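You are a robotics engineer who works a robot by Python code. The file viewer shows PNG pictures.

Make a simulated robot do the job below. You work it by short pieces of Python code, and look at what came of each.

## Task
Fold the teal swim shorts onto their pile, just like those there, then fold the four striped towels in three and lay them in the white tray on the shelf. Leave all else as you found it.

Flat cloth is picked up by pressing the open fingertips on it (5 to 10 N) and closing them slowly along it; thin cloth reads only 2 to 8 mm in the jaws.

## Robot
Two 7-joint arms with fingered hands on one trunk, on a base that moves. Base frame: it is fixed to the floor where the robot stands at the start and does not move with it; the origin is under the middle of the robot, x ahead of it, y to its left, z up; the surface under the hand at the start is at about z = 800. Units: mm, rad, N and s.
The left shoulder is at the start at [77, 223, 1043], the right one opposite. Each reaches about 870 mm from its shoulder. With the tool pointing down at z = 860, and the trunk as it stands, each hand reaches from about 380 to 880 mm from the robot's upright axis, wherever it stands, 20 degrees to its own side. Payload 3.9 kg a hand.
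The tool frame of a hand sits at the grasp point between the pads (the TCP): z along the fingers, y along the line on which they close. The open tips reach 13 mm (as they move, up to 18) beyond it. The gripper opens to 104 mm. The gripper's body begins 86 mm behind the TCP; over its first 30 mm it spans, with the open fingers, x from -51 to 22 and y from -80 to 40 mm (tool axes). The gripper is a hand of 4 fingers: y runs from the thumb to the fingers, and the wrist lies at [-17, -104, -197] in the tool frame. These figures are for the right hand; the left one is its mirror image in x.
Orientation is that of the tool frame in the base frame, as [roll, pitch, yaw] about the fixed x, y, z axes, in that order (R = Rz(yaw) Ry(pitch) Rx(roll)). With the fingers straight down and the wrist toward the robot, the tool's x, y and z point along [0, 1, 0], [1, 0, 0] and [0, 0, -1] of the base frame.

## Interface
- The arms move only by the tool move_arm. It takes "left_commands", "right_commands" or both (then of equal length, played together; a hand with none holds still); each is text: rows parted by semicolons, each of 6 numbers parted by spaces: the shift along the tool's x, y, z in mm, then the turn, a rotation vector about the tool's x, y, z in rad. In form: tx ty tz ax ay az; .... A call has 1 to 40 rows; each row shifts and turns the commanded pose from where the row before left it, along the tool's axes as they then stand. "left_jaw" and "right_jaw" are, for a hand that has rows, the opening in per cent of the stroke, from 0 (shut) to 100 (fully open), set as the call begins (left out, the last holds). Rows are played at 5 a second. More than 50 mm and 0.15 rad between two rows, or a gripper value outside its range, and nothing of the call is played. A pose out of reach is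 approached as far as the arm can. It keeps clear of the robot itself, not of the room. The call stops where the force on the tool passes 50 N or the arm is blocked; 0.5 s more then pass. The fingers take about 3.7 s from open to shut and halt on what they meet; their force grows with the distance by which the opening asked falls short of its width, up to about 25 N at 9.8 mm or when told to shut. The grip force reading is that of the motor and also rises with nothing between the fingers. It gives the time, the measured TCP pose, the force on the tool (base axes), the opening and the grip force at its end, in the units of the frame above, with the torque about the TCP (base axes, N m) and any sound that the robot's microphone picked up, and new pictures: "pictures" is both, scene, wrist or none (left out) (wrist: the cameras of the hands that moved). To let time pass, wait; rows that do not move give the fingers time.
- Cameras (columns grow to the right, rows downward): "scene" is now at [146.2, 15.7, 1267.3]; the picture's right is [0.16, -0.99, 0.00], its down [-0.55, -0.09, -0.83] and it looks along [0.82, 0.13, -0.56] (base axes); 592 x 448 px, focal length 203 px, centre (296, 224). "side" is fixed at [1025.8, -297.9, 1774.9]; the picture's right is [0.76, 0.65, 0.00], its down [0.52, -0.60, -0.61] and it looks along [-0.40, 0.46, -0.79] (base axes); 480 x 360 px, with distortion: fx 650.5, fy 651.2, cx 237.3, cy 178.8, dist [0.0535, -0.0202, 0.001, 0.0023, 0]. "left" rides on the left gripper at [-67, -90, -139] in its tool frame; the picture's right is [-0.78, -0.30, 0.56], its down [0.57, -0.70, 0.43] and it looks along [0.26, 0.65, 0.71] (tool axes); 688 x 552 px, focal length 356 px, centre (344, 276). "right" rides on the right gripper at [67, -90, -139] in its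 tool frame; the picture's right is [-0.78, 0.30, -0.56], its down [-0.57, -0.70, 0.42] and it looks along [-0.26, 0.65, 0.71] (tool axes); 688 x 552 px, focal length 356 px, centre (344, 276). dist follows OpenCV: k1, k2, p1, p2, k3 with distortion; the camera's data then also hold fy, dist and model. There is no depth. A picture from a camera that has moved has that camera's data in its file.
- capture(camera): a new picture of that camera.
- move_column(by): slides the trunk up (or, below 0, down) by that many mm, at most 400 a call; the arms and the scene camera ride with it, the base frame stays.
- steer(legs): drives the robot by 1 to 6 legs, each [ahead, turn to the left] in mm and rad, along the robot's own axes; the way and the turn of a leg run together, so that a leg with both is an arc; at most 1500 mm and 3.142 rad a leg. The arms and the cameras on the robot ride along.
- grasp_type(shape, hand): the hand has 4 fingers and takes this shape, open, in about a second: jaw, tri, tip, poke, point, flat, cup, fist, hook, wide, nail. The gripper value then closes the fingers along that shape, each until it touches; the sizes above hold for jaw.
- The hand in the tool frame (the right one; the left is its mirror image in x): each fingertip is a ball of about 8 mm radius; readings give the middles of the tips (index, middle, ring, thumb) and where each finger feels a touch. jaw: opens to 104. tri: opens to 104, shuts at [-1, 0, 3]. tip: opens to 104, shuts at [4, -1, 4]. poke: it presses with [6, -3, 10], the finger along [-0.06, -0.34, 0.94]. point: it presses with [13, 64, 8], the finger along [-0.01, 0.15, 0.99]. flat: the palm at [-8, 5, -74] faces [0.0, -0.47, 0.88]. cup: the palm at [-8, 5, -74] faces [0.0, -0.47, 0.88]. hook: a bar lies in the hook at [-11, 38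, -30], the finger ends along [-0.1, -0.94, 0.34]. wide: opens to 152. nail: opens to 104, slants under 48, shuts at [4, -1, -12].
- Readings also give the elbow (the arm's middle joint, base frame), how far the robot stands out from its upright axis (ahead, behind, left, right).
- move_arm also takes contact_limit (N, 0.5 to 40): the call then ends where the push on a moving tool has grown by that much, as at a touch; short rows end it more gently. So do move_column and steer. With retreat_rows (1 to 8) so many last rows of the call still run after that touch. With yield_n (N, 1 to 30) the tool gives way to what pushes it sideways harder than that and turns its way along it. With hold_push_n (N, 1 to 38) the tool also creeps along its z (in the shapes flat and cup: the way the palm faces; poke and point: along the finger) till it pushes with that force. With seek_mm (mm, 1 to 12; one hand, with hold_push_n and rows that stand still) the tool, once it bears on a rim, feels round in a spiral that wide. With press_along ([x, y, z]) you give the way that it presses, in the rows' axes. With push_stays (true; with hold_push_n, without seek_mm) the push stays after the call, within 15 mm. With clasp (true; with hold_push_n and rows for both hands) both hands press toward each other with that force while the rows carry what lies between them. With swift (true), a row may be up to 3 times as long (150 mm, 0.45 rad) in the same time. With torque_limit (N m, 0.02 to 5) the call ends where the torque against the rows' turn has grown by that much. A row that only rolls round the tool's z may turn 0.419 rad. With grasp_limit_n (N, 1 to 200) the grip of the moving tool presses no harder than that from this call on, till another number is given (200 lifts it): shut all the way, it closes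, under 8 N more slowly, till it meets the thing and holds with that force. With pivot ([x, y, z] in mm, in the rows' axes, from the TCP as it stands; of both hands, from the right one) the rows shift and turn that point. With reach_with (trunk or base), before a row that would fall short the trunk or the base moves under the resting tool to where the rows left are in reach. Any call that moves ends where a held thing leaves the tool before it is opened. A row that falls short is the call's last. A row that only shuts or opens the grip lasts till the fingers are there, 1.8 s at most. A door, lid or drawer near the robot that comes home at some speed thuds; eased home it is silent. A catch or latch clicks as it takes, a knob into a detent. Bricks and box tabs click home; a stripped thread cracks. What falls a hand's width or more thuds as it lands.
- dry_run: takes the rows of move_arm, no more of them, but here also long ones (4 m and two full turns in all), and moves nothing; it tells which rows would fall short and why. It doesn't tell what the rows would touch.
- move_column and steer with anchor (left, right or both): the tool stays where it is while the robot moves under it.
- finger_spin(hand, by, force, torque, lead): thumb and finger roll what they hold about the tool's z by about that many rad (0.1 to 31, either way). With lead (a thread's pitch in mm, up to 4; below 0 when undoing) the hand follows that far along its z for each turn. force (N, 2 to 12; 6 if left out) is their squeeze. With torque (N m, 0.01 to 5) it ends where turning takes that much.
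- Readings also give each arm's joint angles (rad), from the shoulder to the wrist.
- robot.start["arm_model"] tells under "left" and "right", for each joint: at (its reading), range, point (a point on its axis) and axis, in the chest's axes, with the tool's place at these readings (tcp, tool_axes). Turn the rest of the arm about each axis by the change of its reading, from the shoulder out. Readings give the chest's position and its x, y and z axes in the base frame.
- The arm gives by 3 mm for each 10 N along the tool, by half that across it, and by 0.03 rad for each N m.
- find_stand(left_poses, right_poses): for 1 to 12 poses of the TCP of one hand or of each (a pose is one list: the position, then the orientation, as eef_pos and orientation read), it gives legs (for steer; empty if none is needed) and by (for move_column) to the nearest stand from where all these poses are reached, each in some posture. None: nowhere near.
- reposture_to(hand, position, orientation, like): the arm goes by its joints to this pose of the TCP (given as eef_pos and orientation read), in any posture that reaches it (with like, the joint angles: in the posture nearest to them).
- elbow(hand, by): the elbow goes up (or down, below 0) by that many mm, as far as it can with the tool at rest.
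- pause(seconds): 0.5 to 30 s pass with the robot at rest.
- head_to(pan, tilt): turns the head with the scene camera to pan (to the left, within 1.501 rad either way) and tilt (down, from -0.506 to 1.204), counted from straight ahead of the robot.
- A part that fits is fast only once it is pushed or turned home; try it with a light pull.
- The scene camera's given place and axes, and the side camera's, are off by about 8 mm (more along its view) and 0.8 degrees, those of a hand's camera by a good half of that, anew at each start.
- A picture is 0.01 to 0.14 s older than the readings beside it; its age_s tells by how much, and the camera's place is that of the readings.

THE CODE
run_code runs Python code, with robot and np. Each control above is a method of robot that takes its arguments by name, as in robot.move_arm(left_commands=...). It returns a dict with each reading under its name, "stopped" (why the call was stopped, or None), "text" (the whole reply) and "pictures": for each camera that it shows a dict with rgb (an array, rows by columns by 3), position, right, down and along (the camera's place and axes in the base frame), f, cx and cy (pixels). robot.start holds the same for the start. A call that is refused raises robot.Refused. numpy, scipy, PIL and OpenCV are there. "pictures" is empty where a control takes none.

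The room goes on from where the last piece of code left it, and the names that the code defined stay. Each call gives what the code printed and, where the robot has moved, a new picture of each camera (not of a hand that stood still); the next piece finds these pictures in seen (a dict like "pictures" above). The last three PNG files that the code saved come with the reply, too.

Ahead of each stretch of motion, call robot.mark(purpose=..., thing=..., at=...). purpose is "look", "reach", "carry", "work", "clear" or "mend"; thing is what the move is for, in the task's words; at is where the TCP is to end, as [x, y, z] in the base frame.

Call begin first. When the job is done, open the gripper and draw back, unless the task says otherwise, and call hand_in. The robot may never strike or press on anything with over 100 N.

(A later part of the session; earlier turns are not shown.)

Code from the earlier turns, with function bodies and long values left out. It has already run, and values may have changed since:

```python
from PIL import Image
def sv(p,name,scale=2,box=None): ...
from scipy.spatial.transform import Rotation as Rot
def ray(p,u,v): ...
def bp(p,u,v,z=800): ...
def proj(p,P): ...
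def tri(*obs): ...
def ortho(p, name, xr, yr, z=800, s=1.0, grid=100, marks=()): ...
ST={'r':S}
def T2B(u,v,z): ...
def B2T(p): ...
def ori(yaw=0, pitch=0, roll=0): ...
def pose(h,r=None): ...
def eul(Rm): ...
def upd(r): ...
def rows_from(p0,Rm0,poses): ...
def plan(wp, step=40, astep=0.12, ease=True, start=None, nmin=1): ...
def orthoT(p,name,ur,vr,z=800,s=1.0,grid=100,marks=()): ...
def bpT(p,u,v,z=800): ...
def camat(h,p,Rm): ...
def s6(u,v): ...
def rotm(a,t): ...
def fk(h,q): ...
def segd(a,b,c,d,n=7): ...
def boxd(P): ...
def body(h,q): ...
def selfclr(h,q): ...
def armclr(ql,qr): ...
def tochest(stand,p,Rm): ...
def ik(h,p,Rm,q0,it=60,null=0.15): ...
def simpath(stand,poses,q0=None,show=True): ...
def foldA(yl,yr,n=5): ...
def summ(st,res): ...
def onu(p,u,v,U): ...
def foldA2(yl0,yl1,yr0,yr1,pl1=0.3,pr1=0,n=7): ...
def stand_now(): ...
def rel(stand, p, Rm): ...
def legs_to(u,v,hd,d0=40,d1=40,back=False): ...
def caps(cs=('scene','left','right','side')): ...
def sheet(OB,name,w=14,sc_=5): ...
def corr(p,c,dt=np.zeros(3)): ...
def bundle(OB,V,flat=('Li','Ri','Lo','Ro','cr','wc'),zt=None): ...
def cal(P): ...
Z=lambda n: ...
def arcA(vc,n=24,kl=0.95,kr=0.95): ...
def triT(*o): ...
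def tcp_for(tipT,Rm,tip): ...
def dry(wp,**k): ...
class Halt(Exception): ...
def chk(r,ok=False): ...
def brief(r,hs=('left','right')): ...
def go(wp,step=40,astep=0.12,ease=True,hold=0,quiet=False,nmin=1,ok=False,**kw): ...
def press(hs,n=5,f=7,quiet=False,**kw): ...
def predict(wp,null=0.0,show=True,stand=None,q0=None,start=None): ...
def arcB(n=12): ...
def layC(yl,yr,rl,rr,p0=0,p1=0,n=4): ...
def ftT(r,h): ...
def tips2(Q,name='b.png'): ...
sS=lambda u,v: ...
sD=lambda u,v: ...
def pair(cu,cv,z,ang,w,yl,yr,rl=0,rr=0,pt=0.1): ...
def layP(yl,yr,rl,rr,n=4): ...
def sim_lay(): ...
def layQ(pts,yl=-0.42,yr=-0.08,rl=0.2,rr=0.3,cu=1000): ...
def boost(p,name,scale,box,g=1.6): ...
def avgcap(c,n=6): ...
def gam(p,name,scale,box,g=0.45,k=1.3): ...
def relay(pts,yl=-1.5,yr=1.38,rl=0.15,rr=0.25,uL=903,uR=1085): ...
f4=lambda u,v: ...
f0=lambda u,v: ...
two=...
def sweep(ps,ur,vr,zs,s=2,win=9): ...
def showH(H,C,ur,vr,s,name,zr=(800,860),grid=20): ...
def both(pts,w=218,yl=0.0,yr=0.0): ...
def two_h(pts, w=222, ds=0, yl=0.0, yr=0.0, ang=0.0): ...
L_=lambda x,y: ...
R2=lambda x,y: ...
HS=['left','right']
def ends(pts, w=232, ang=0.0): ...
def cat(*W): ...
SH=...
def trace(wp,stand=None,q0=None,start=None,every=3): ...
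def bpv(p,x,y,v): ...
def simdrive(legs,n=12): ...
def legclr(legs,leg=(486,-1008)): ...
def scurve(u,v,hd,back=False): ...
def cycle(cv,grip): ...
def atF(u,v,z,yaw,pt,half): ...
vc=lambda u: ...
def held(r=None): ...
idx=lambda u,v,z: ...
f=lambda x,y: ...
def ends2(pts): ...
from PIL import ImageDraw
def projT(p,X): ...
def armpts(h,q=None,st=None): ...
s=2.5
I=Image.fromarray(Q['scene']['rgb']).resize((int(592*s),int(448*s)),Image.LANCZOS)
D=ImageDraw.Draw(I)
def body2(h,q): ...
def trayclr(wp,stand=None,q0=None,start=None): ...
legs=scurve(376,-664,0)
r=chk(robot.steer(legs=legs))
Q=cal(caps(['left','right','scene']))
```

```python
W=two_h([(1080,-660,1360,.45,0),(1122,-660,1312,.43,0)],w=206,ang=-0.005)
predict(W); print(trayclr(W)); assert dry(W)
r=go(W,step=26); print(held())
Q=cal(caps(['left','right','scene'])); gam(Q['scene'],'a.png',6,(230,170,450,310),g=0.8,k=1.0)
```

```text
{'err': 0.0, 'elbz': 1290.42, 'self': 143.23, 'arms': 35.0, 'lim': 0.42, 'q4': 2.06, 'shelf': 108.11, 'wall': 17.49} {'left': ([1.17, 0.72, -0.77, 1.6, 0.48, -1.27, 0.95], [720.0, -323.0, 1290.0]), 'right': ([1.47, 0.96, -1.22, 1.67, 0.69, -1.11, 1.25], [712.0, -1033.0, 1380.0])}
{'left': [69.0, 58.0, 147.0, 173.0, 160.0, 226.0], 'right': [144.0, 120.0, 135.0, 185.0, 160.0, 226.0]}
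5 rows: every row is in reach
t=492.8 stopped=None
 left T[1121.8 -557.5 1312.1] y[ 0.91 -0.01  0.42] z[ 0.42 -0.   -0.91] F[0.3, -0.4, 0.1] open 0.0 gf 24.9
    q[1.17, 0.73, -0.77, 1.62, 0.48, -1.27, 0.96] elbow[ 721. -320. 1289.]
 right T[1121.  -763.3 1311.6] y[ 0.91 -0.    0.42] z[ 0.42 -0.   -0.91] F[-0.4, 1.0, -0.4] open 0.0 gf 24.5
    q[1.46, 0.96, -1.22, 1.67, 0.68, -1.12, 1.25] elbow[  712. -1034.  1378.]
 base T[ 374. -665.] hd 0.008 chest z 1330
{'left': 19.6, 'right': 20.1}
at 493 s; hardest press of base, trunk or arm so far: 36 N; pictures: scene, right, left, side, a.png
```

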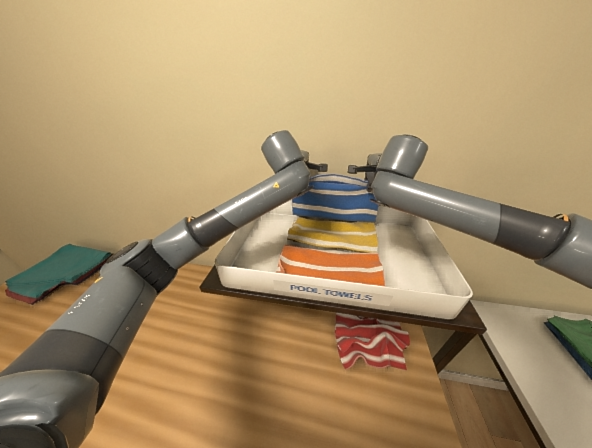

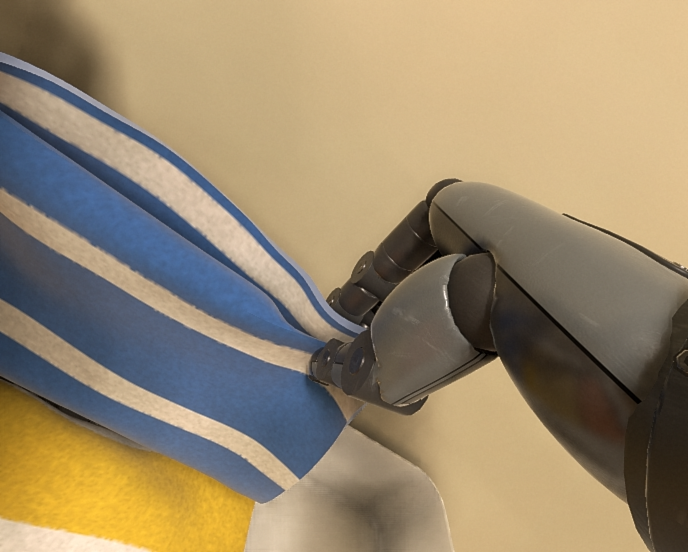

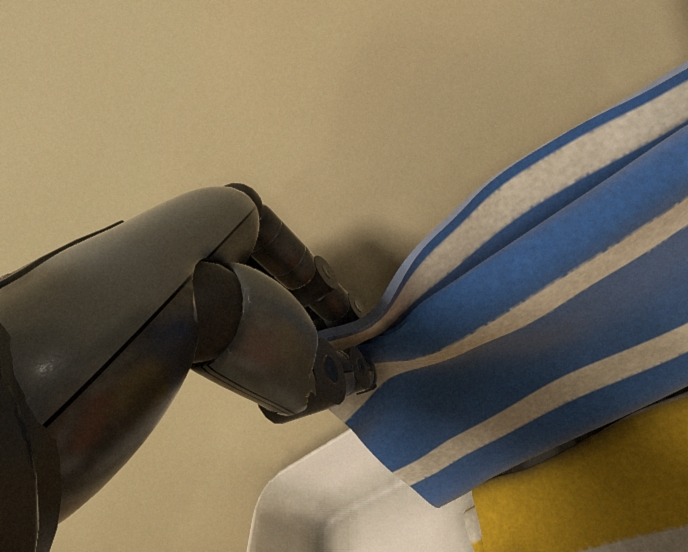

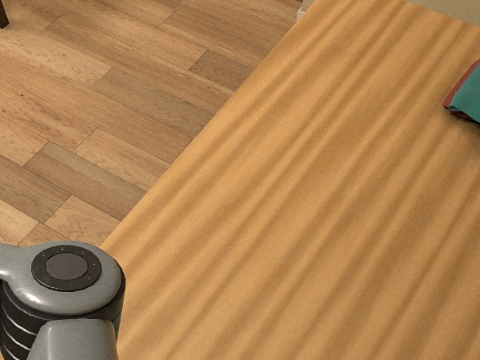

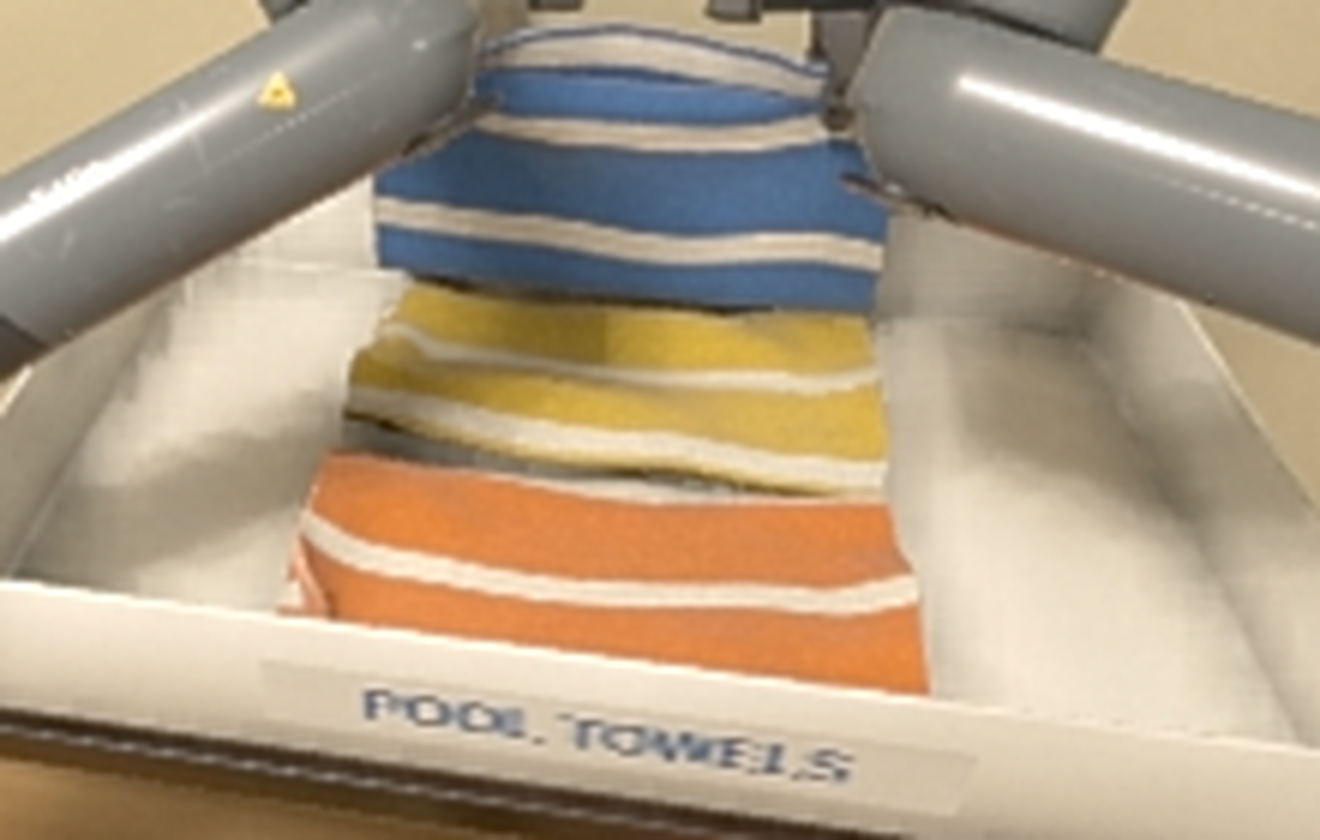

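```python
triT((Q['scene'],293,214.3),(Q['left'],437,507)); triT((Q['scene'],375.5,222),(Q['right'],262,503))
triT((Q['scene'],230+412/6,170+282/6),(Q['left'],472,492))
for x,y in[(560,455),(620,420),(680,393)]: print([np.round(bpT(Q['left'],x,y,z)).tolist() for z in(1165,1175)])
for x,y in[(20,388),(130,447),(250,500)]: print([np.round(bpT(Q['right'],x,y,z)).tolist() for z in(1165,1175)])
```

```text
[1107. -529. 1189.] [array([-0.2, -0.1]), array([ 1.4, -0.1])]
[1114. -807. 1181.] [array([-0.3,  0.1]), array([1.6, 0.1])]
[1115. -548. 1175.] [array([-0.1, -0.1]), array([ 0.8, -0.1])]
[[1118.0, -605.0, 1165.0], [1113.0, -605.0, 1175.0]]
[[1122.0, -644.0, 1165.0], [1116.0, -643.0, 1175.0]]
[[1121.0, -677.0, 1165.0], [1115.0, -675.0, 1175.0]]
[[1124.0, -650.0, 1165.0], [1118.0, -652.0, 1175.0]]
[[1120.0, -718.0, 1165.0], [1114.0, -718.0, 1175.0]]
[[1122.0, -804.0, 1165.0], [1116.0, -800.0, 1175.0]]
at 493 s; hardest press of base, trunk or arm so far: 36 N; pictures: none, as the robot has not moved
```

```python
W=two_h([(1113,-659,1295,.42,0),(1092,-659,1274,.35,0),(1057,-659,1249,.28,0),(1027,-659,1221,.22,0),(1009,-659,1200,.18,0)],w=206,ang=-0.005)
predict(W); print(trayclr(W)); assert dry(W)
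r=go(W,step=18); print(held())
Q=cal(caps(['left','right','scene'])); gam(Q['scene'],'a.png',6,(230,170,450,310),g=0.8,k=1.0); two(Q,(940,1180),(-840,-490),1185,'b.png',s=2.2,grid=20)
```

```text
{'err': 0.0, 'elbz': 1238.75, 'self': 144.93, 'arms': 36.0, 'lim': 0.51, 'q4': 2.04, 'shelf': 17.0, 'wall': 25.83} {'left': ([0.91, 0.82, -0.76, 1.98, 0.55, -1.49, 1.06], [678.0, -280.0, 1239.0]), 'right': ([1.31, 1.1, -1.24, 2.04, 0.77, -1.27, 1.38], [683.0, -1075.0, 1354.0])}
{'left': [71.0, 36.0, 54.0, 93.0, 50.0, 109.0], 'right': [141.0, 64.0, 47.0, 93.0, 50.0, 109.0]}
6 rows: every row is in reach
t=496.1 stopped=None
 left T[1009.8 -556.9 1200.8] y[0.98 0.   0.18] z[ 0.18 -0.   -0.98] F[0.8, 0.0, 0.3] open 0.0 gf 25.1
    q[0.91, 0.82, -0.76, 1.99, 0.56, -1.5, 1.07] elbow[ 679. -281. 1240.]
 right T[1007.9 -762.1 1200.6] y[ 0.98 -0.01  0.18] z[ 0.18  0.   -0.98] F[-0.1, 0.7, 0.1] open 0.0 gf 25.1
    q[1.31, 1.1, -1.24, 2.05, 0.77, -1.26, 1.38] elbow[  683. -1076.  1356.]
 base T[ 374. -665.] hd 0.008 chest z 1332
{'left': 20.4, 'right': 20.1}
at 496 s; hardest press of base, trunk or arm so far: 36 N; pictures: scene, right, left, side, a.png, b.png
```

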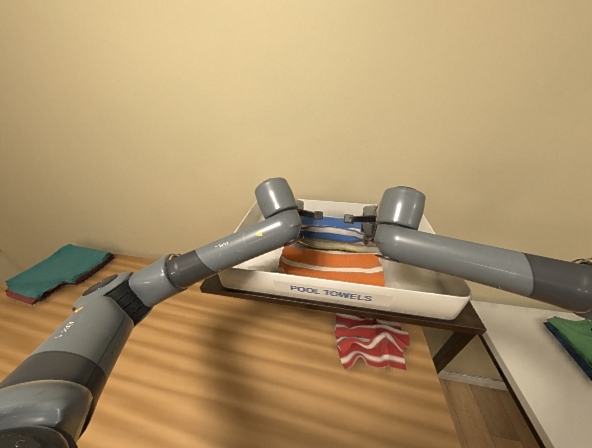

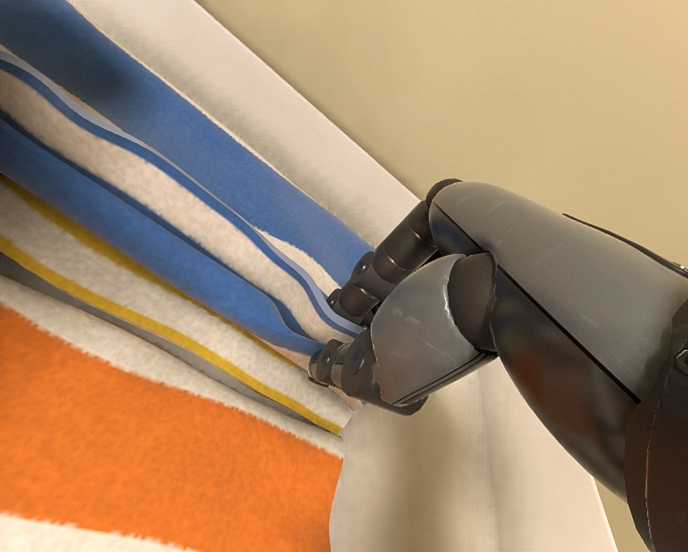

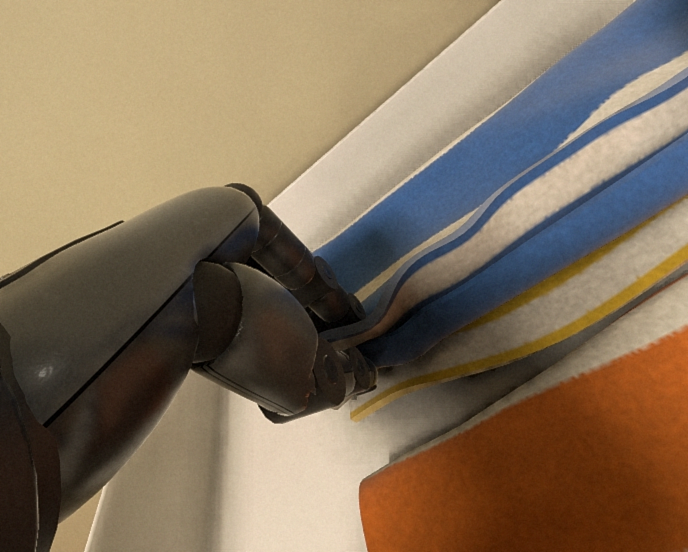

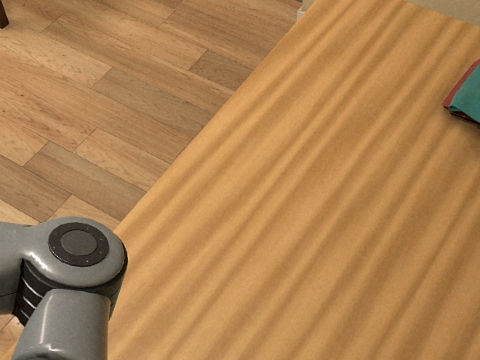

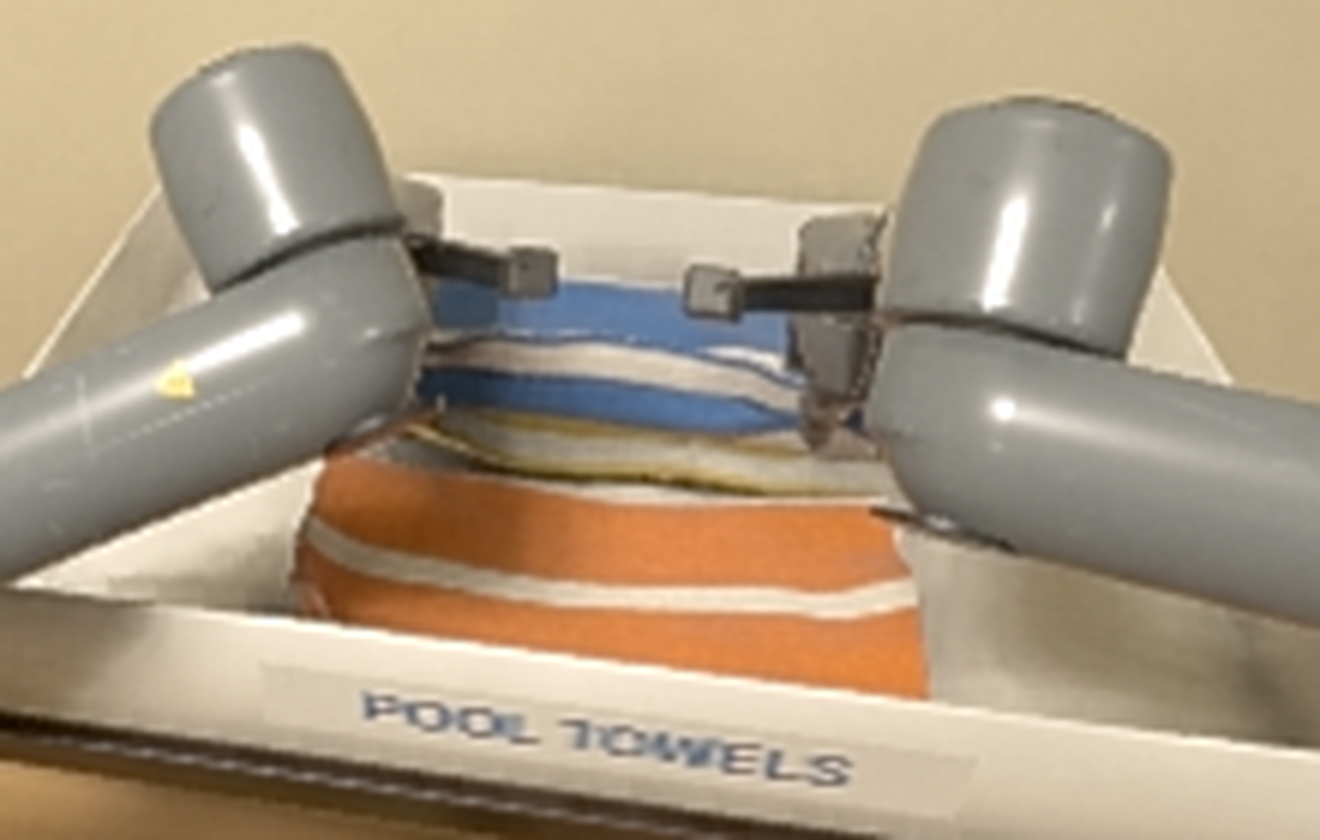

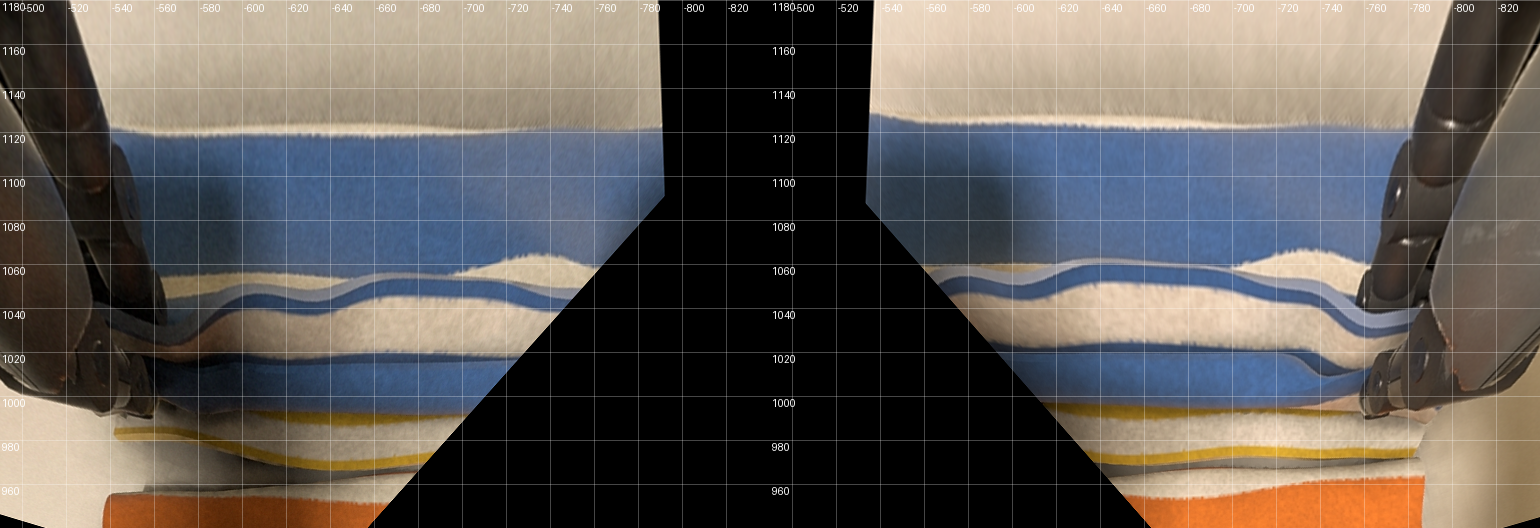

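```python
robot.mark(purpose='clear',thing='blue striped towel',at=T2B(965,-556,1290).round().tolist())
W=two_h([(1006,-659,1201,.18,0),(996,-659,1203,.17,0),(980,-659,1207,.15,0)],w=206,ang=-0.005)
print(trayclr(W)); assert dry(W)
r=go(W,step=4.5,ease=False,hold=2,left_jaw=42,right_jaw=42,ok=True)
Q=cal(caps(['left','right','scene'])); two(Q,(940,1180),(-840,-490),1187,'b.png',s=2.2,grid=20)
```

```text
{'left': [114.0, 44.0, 59.0, 96.0, 53.0, 104.0], 'right': [169.0, 68.0, 53.0, 95.0, 53.0, 104.0]}
1 rows: every row is in reach
t=498.4 stopped=None
 left T[ 980.3 -555.7 1207. ] y[ 0.99 -0.01  0.15] z[ 0.15 -0.   -0.99] F[0.5, 0.5, 0.1] open 43.8 gf 0.1
    q[0.88, 0.84, -0.72, 2.09, 0.59, -1.57, 1.08] elbow[ 672. -272. 1239.]
 right T[ 979.4 -762.5 1207.1] y[ 0.99 -0.    0.15] z[ 0.15 -0.   -0.99] F[0.0, 0.2, 0.1] open 44.4 gf 0.0
    q[1.3, 1.14, -1.21, 2.14, 0.81, -1.32, 1.4] elbow[  675. -1084.  1361.]
 base T[ 374. -665.] hd 0.008 chest z 1332
   left_mean force : [0.4, 0.34, 0.18]
   right_mean force : [-0.08, 0.15, 0.17]
at 498 s; hardest press of base, trunk or arm so far: 36 N; pictures: scene, right, left, side, b.png
```

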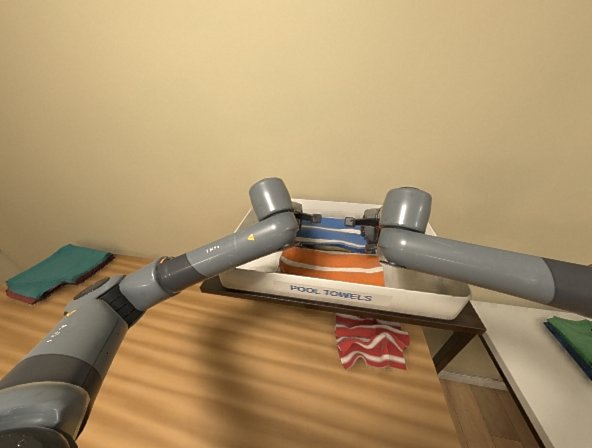

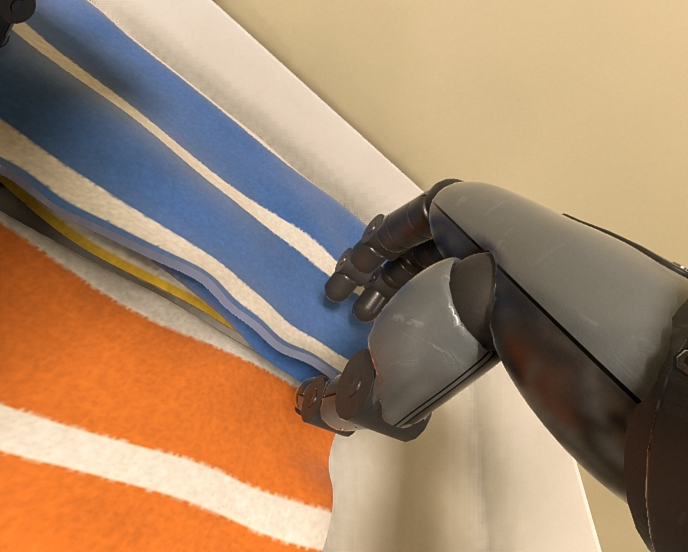

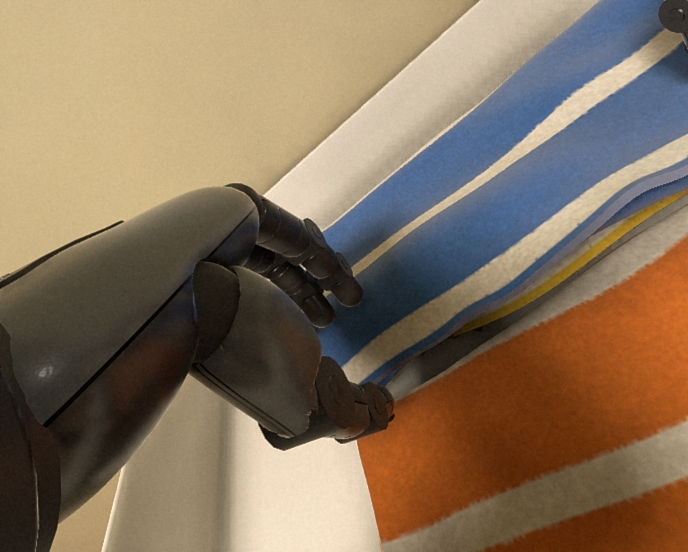

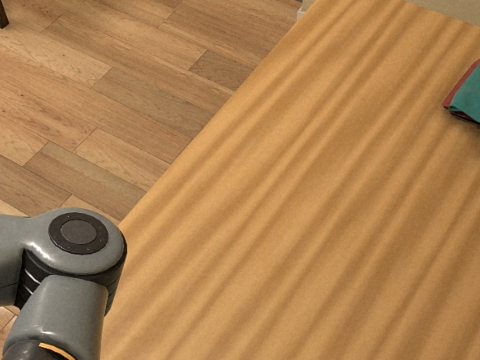

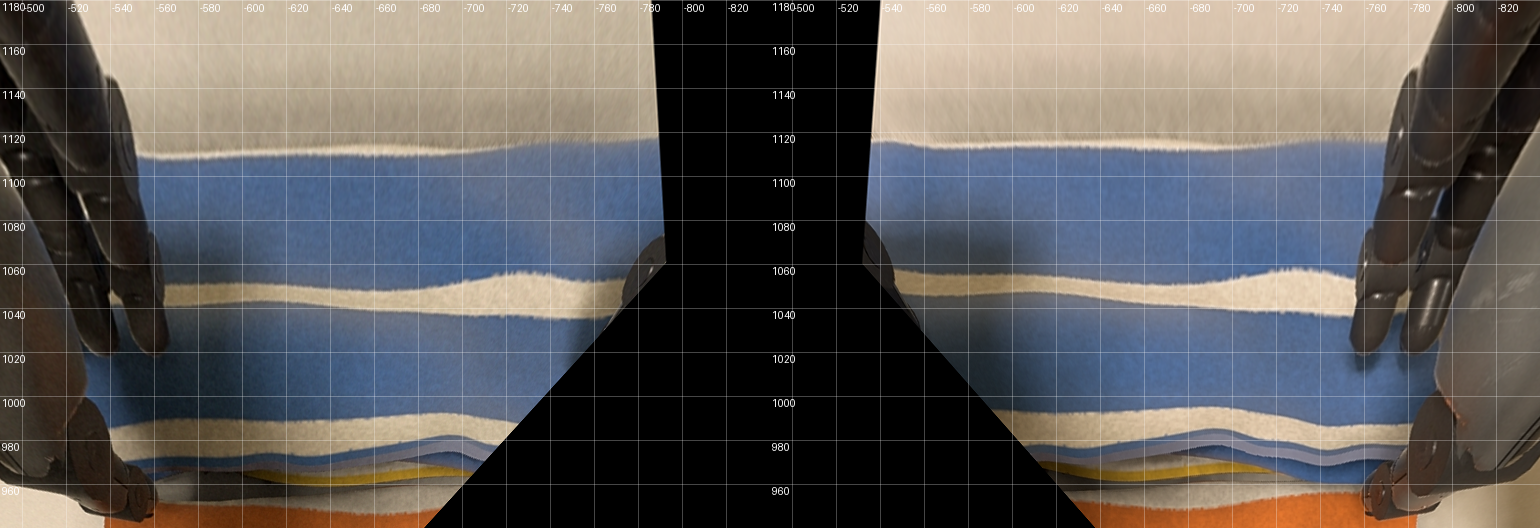

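```python
W=two_h([(972,-659,1222,.15,0),(968,-662,1290,.2,0)],w=208,ang=0)
print(trayclr(W)); assert dry(W)
r=go(W,step=28,quiet=True)
Q=cal(caps(['left','right','scene'])); gam(Q['scene'],'a.png',6,(230,170,450,310),g=0.8,k=1.0); two(Q,(880,1180),(-840,-490),1185,'b.png',s=2.2,grid=20)
for tgt in[(160,-770),(150,-780),(140,-790)]:
    legs=scurve(*tgt,0,back=True); print(tgt,legs,legclr(legs))
```

```text
{'left': [107.0, 61.0, 82.0, 100.0, 72.0, 114.0], 'right': [183.0, 91.0, 77.0, 100.0, 72.0, 114.0]}
4 rows: every row is in reach
(160, -770) [[-123.6, 0.903], [-123.6, -0.911]] 33.44099103113837
(150, -780) [[-130.9, 0.939], [-130.9, -0.947]] 31.633791221260836
(140, -790) [[-138.3, 0.971], [-138.3, -0.979]] 31.910858882197658
at 500 s; hardest press of base, trunk or arm so far: 36 N; pictures: scene, right, left, side, a.png, b.png
```

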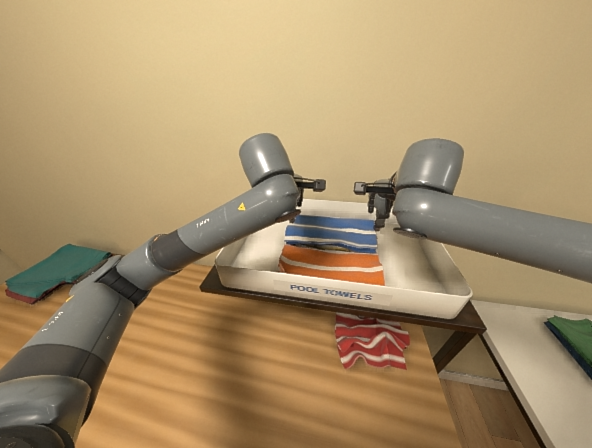

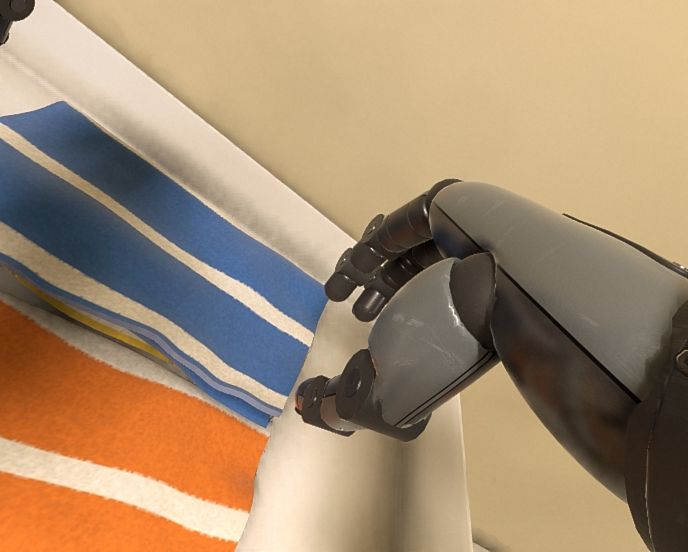

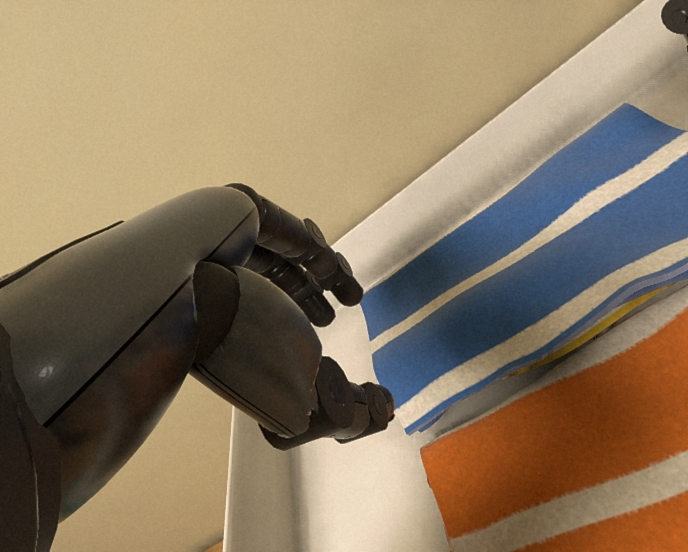

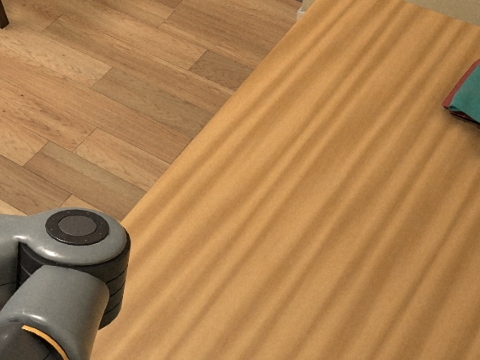

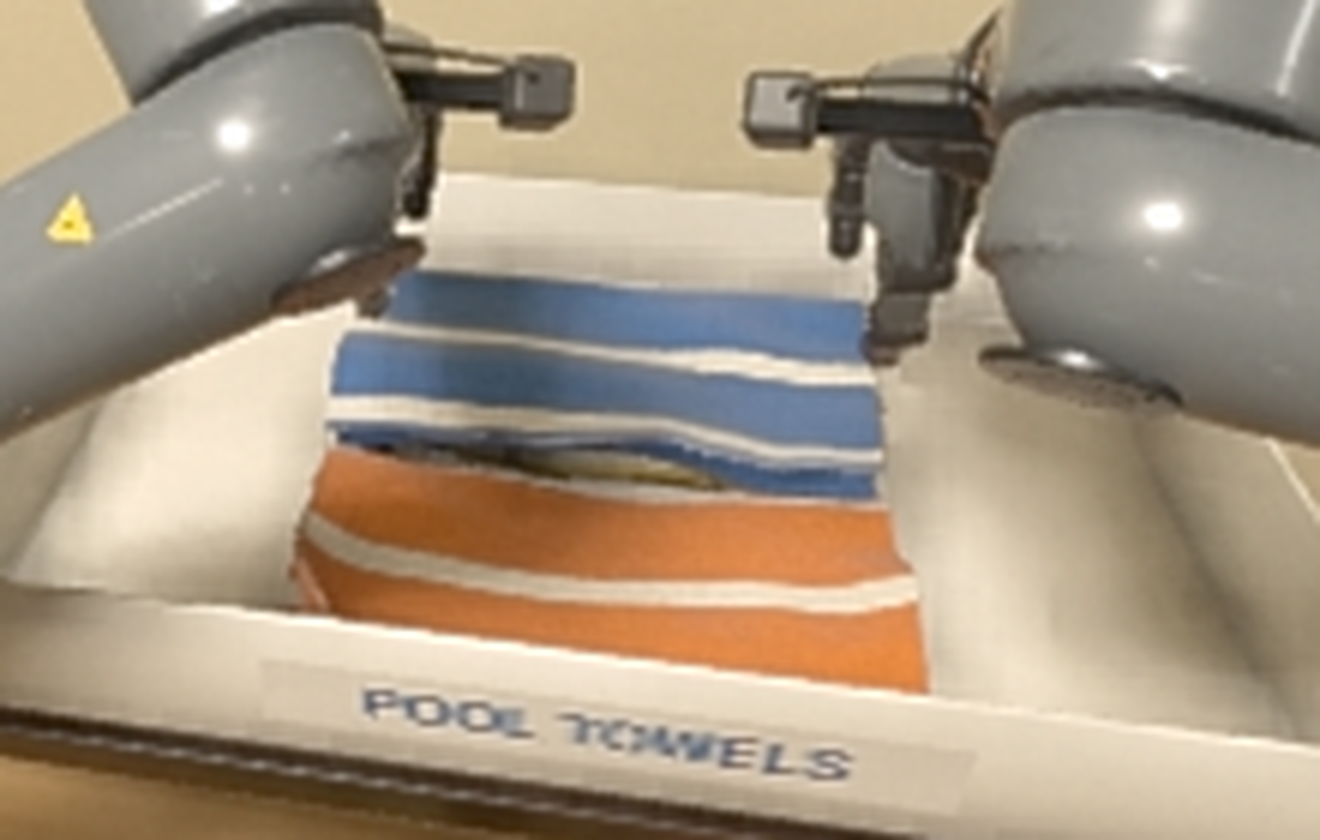

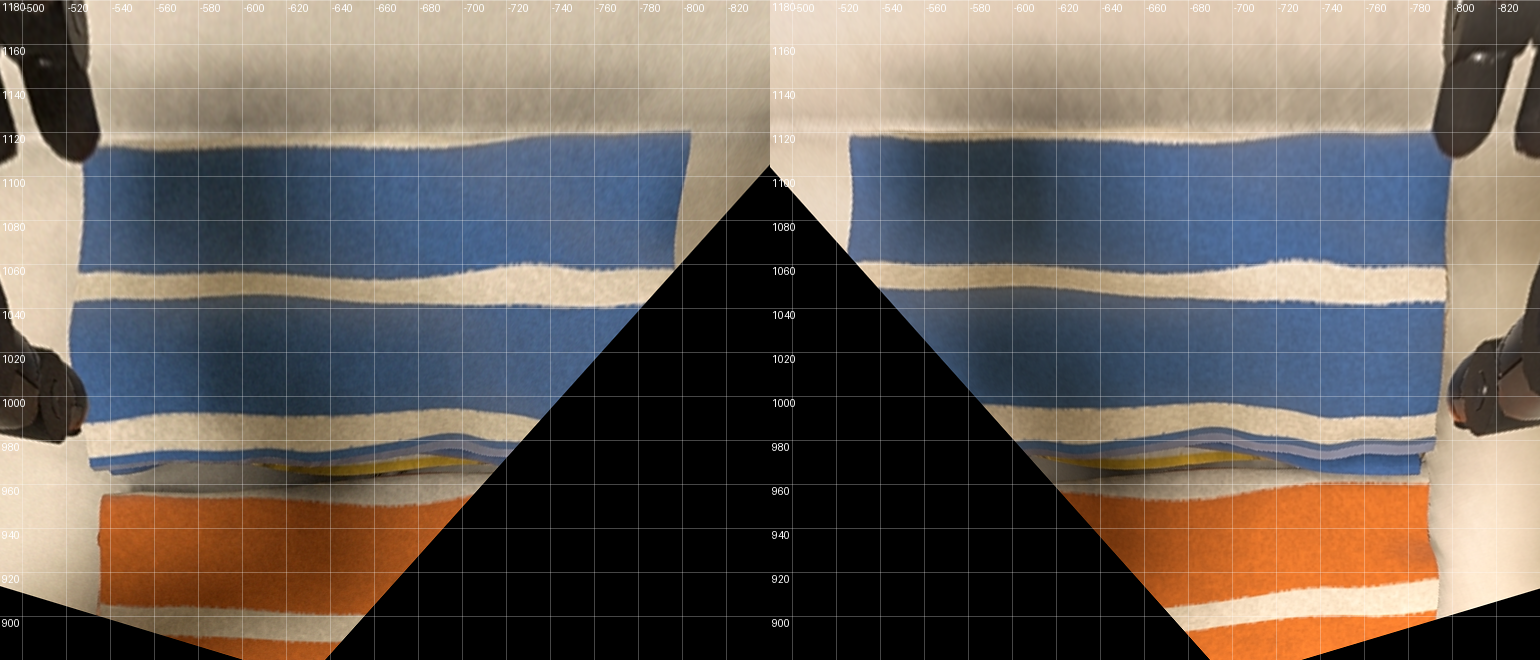

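```python
robot.mark(purpose='reach',thing='red striped towel',at=T2B(825,-750,816).round().tolist())
legs=scurve(155,-768,0,back=True); print(legs,legclr(legs))
r=chk(robot.steer(legs=legs)); brief(r)
A=avgcap('scene'); SC_r=A
orthoT(A,'a.png',(760,1120),(-1040,-660),z=805,s=3,grid=50)
```

```text
[[-125.2, 0.87], [-125.2, -0.878]] 37.106285261620314
t=505.4 stopped=None
 left T[ 750.9 -663.6 1289.9] y[ 0.98 -0.    0.2 ] z[ 0.2  -0.   -0.98] F[0.4, 0.4, 0.0] open 43.8 gf 0.0
    q[1.02, 0.85, -0.63, 2.12, 0.69, -1.71, 1.08] elbow[ 475. -384. 1270.]
 right T[ 750.8 -871.2 1290.1] y[ 0.98 -0.    0.2 ] z[ 0.2  -0.   -0.98] F[0.0, 0.2, 0.1] open 44.4 gf 0.0
    q[1.43, 1.21, -1.11, 2.18, 0.97, -1.4, 1.34] elbow[  446. -1192.  1395.]
 base T[ 159. -766.] hd -0.002 chest z 1330
at 505 s; hardest press of base, trunk or arm so far: 36 N; pictures: scene, right, left, side, a.png
```

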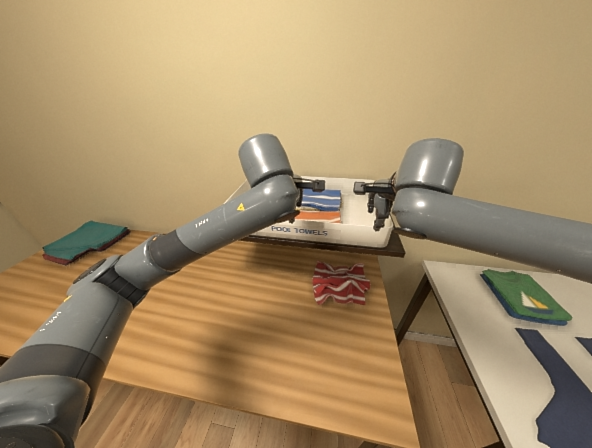

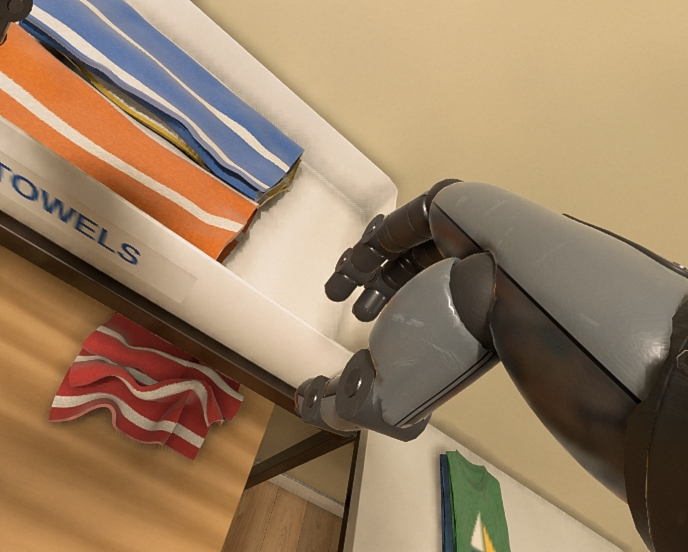

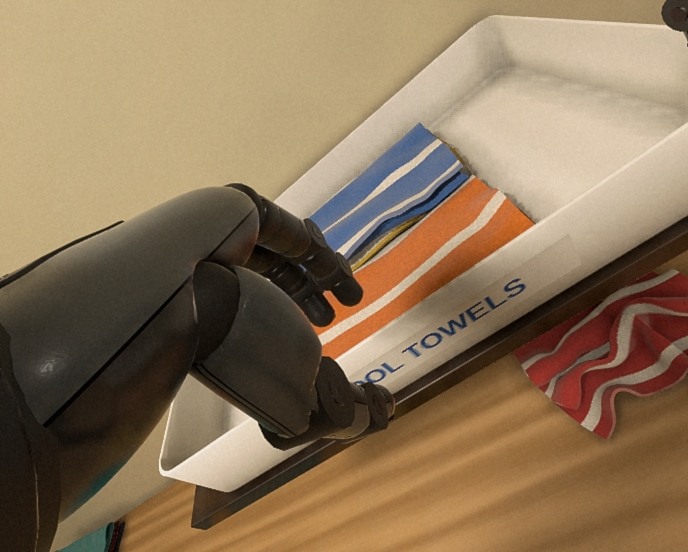

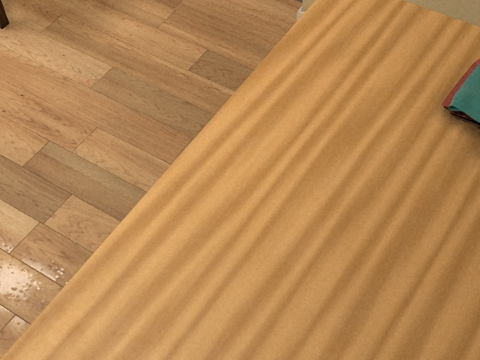

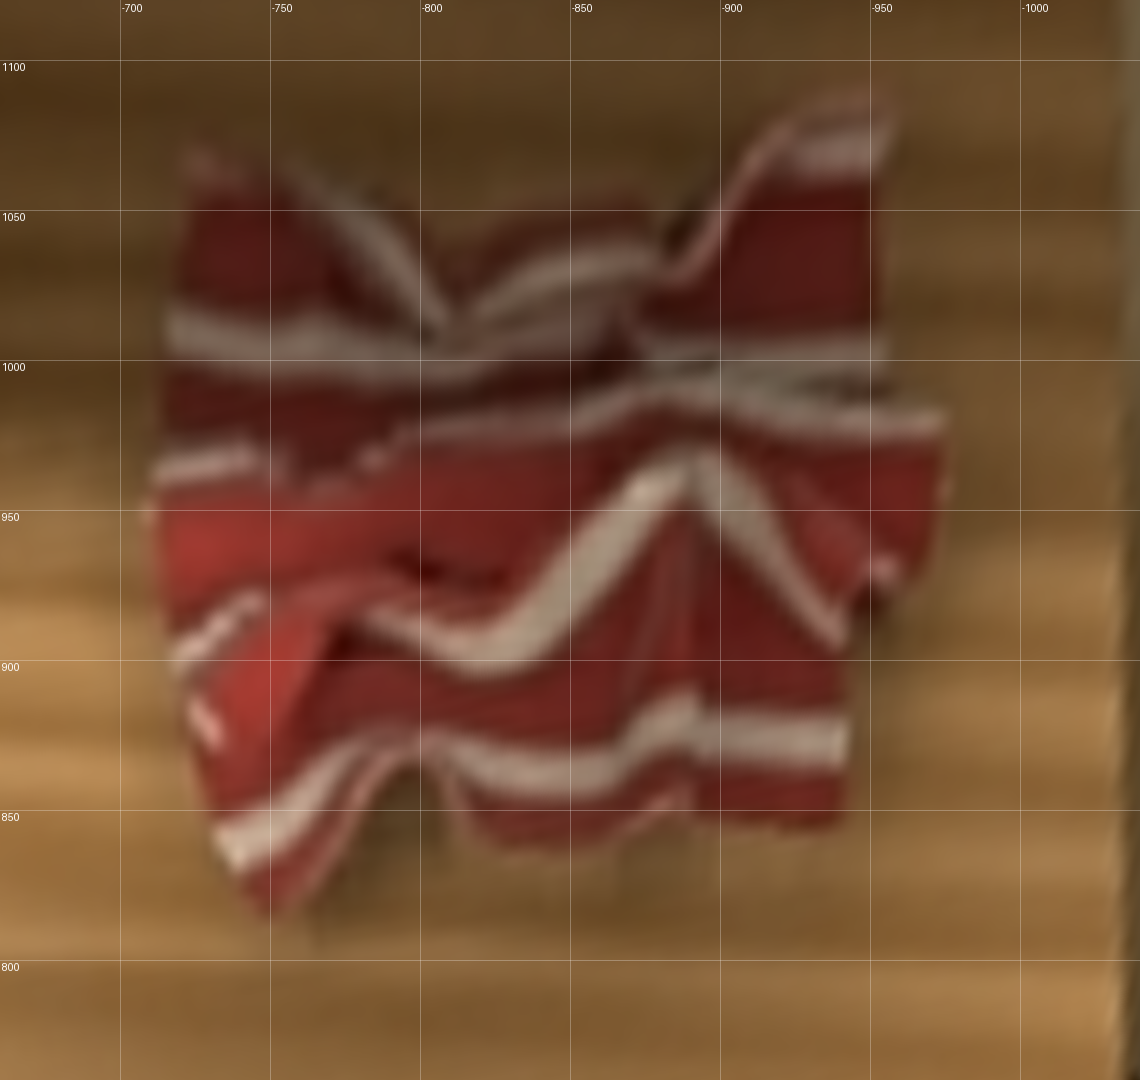

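```python
W=cat(two_h([(718,-778,1225,0.17,0)],w=206,yl=-0.02,yr=0.02),two_h([(720,-810,1030,0.08,0)],w=202,yl=-0.06,yr=0.06),two_h([(772,-836,868,0.03,0)],w=198,yl=-0.1,yr=0.1))
predict(W); print(trayclr(W)); assert dry(W)
r=go(W,step=45,left_jaw=35,right_jaw=35)
Q=cal(caps(['left','right'])); two(Q,(780,980),(-1000,-680),804,'a.png',s=2.4,grid=20)
```

```text
{'err': 0.0, 'elbz': 1136.07, 'self': 109.14, 'arms': 38.63, 'lim': 0.29, 'q4': 2.33, 'shelf': 39.71, 'wall': 368.0} {'left': ([0.69, 0.48, -1.19, 1.42, 0.19, -0.97, 1.24], [435.0, -457.0, 1136.0]), 'right': ([0.85, 0.91, -1.5, 1.58, 0.3, -0.7, 1.44], [435.0, -1173.0, 1220.0])}
{'left': [279.0, 160.0, 79.0, 64.0, 50.0, 140.0], 'right': [352.0, 162.0, 78.0, 64.0, 50.0, 140.0]}
13 rows: every row is in reach
t=508.7 stopped=None
 left T[ 773.2 -736.6  868.1] y[ 0.99 -0.1   0.03] z[ 0.03  0.   -1.  ] F[0.4, -0.1, 0.2] open 36.0 gf 0.0
    q[0.7, 0.48, -1.18, 1.41, 0.19, -0.98, 1.23] elbow[ 434. -460. 1135.]
 right T[ 772.1 -935.3  867.7] y[0.99 0.1  0.03] z[ 0.03  0.   -1.  ] F[-0.2, 0.3, 0.3] open 37.4 gf 0.1
    q[0.85, 0.91, -1.49, 1.58, 0.31, -0.7, 1.44] elbow[  435. -1173.  1219.]
 base T[ 159. -766.] hd -0.002 chest z 1329
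at 509 s; hardest press of base, trunk or arm so far: 36 N; pictures: scene, right, left, side, a.png
```

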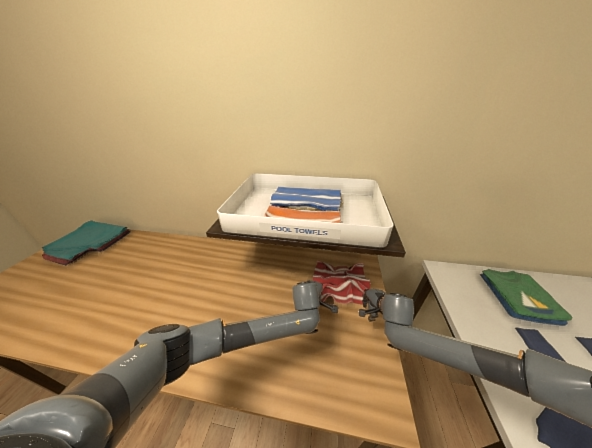

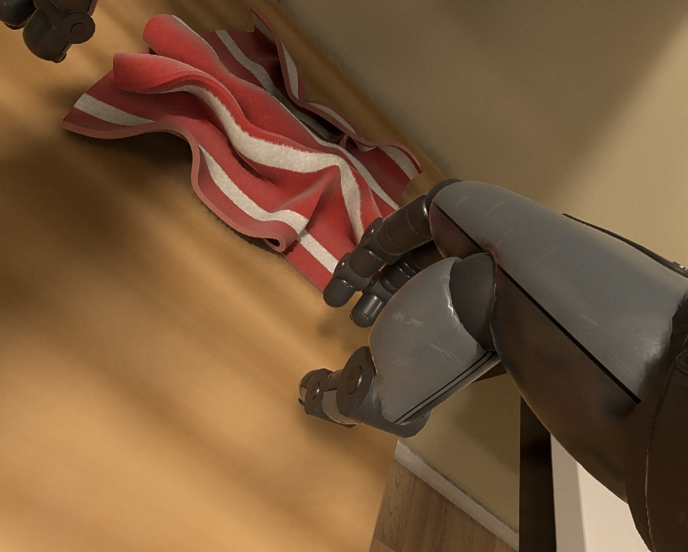

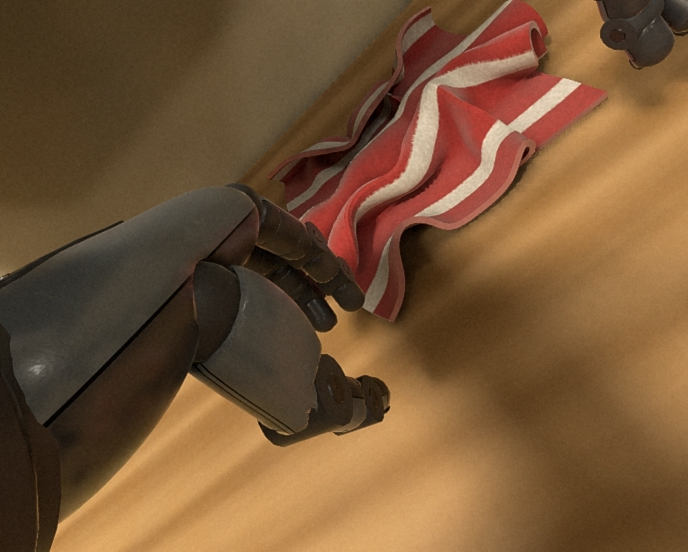

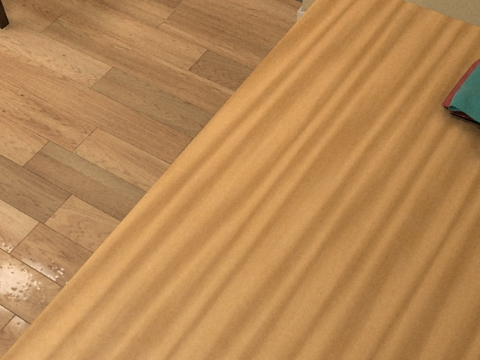

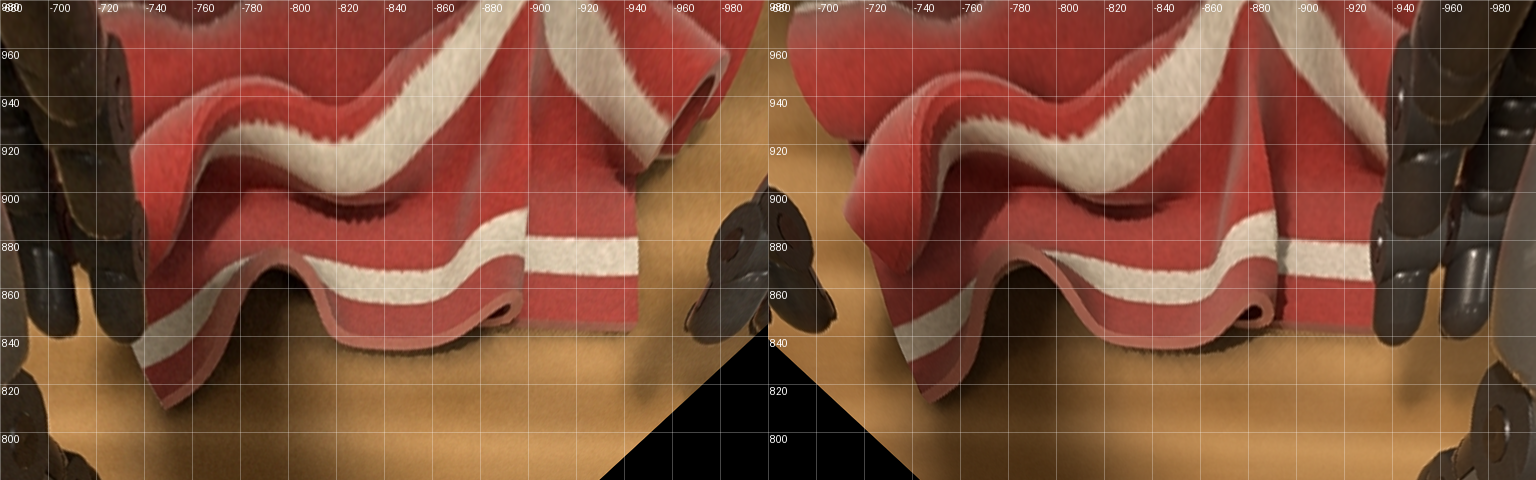

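```python
gam(Q['left'],'a.png',6,(300,140,520,340),g=0.55,k=1.5)
gam(Q['right'],'b.png',5,(40,10,320,270),g=0.55,k=1.4)
for n,l,r_ in [('cornerL',(393,321),(63,124)),('archtop',(415,222),(170,131)),('stripeL',(368,310),(77,101)),('pleat',(531,147),(281,246)),('ridgetip',(352,262),(116,80))]:
    print(n); triT((Q['left'],*l),(Q['right'],*r_))
```

```text
cornerL
[ 808. -750.  809.] [array([-1.6, -2.2]), array([-2.6,  2. ])]
archtop
[ 822. -801.  850.] [array([0.5, 0.6]), array([ 0.5, -0.6])]
stripeL
[ 831. -738.  806.] [array([-1.2, -1.6]), array([-1.8,  1.6])]
pleat
[ 840. -887.  816.] [array([-0.1, -0.1]), array([-0.1,  0.1])]
ridgetip
[ 841. -754.  837.] [array([2.8, 3. ]), array([ 2.9, -3.9])]
at 509 s; hardest press of base, trunk or arm so far: 36 N; pictures: a.png, b.png
```

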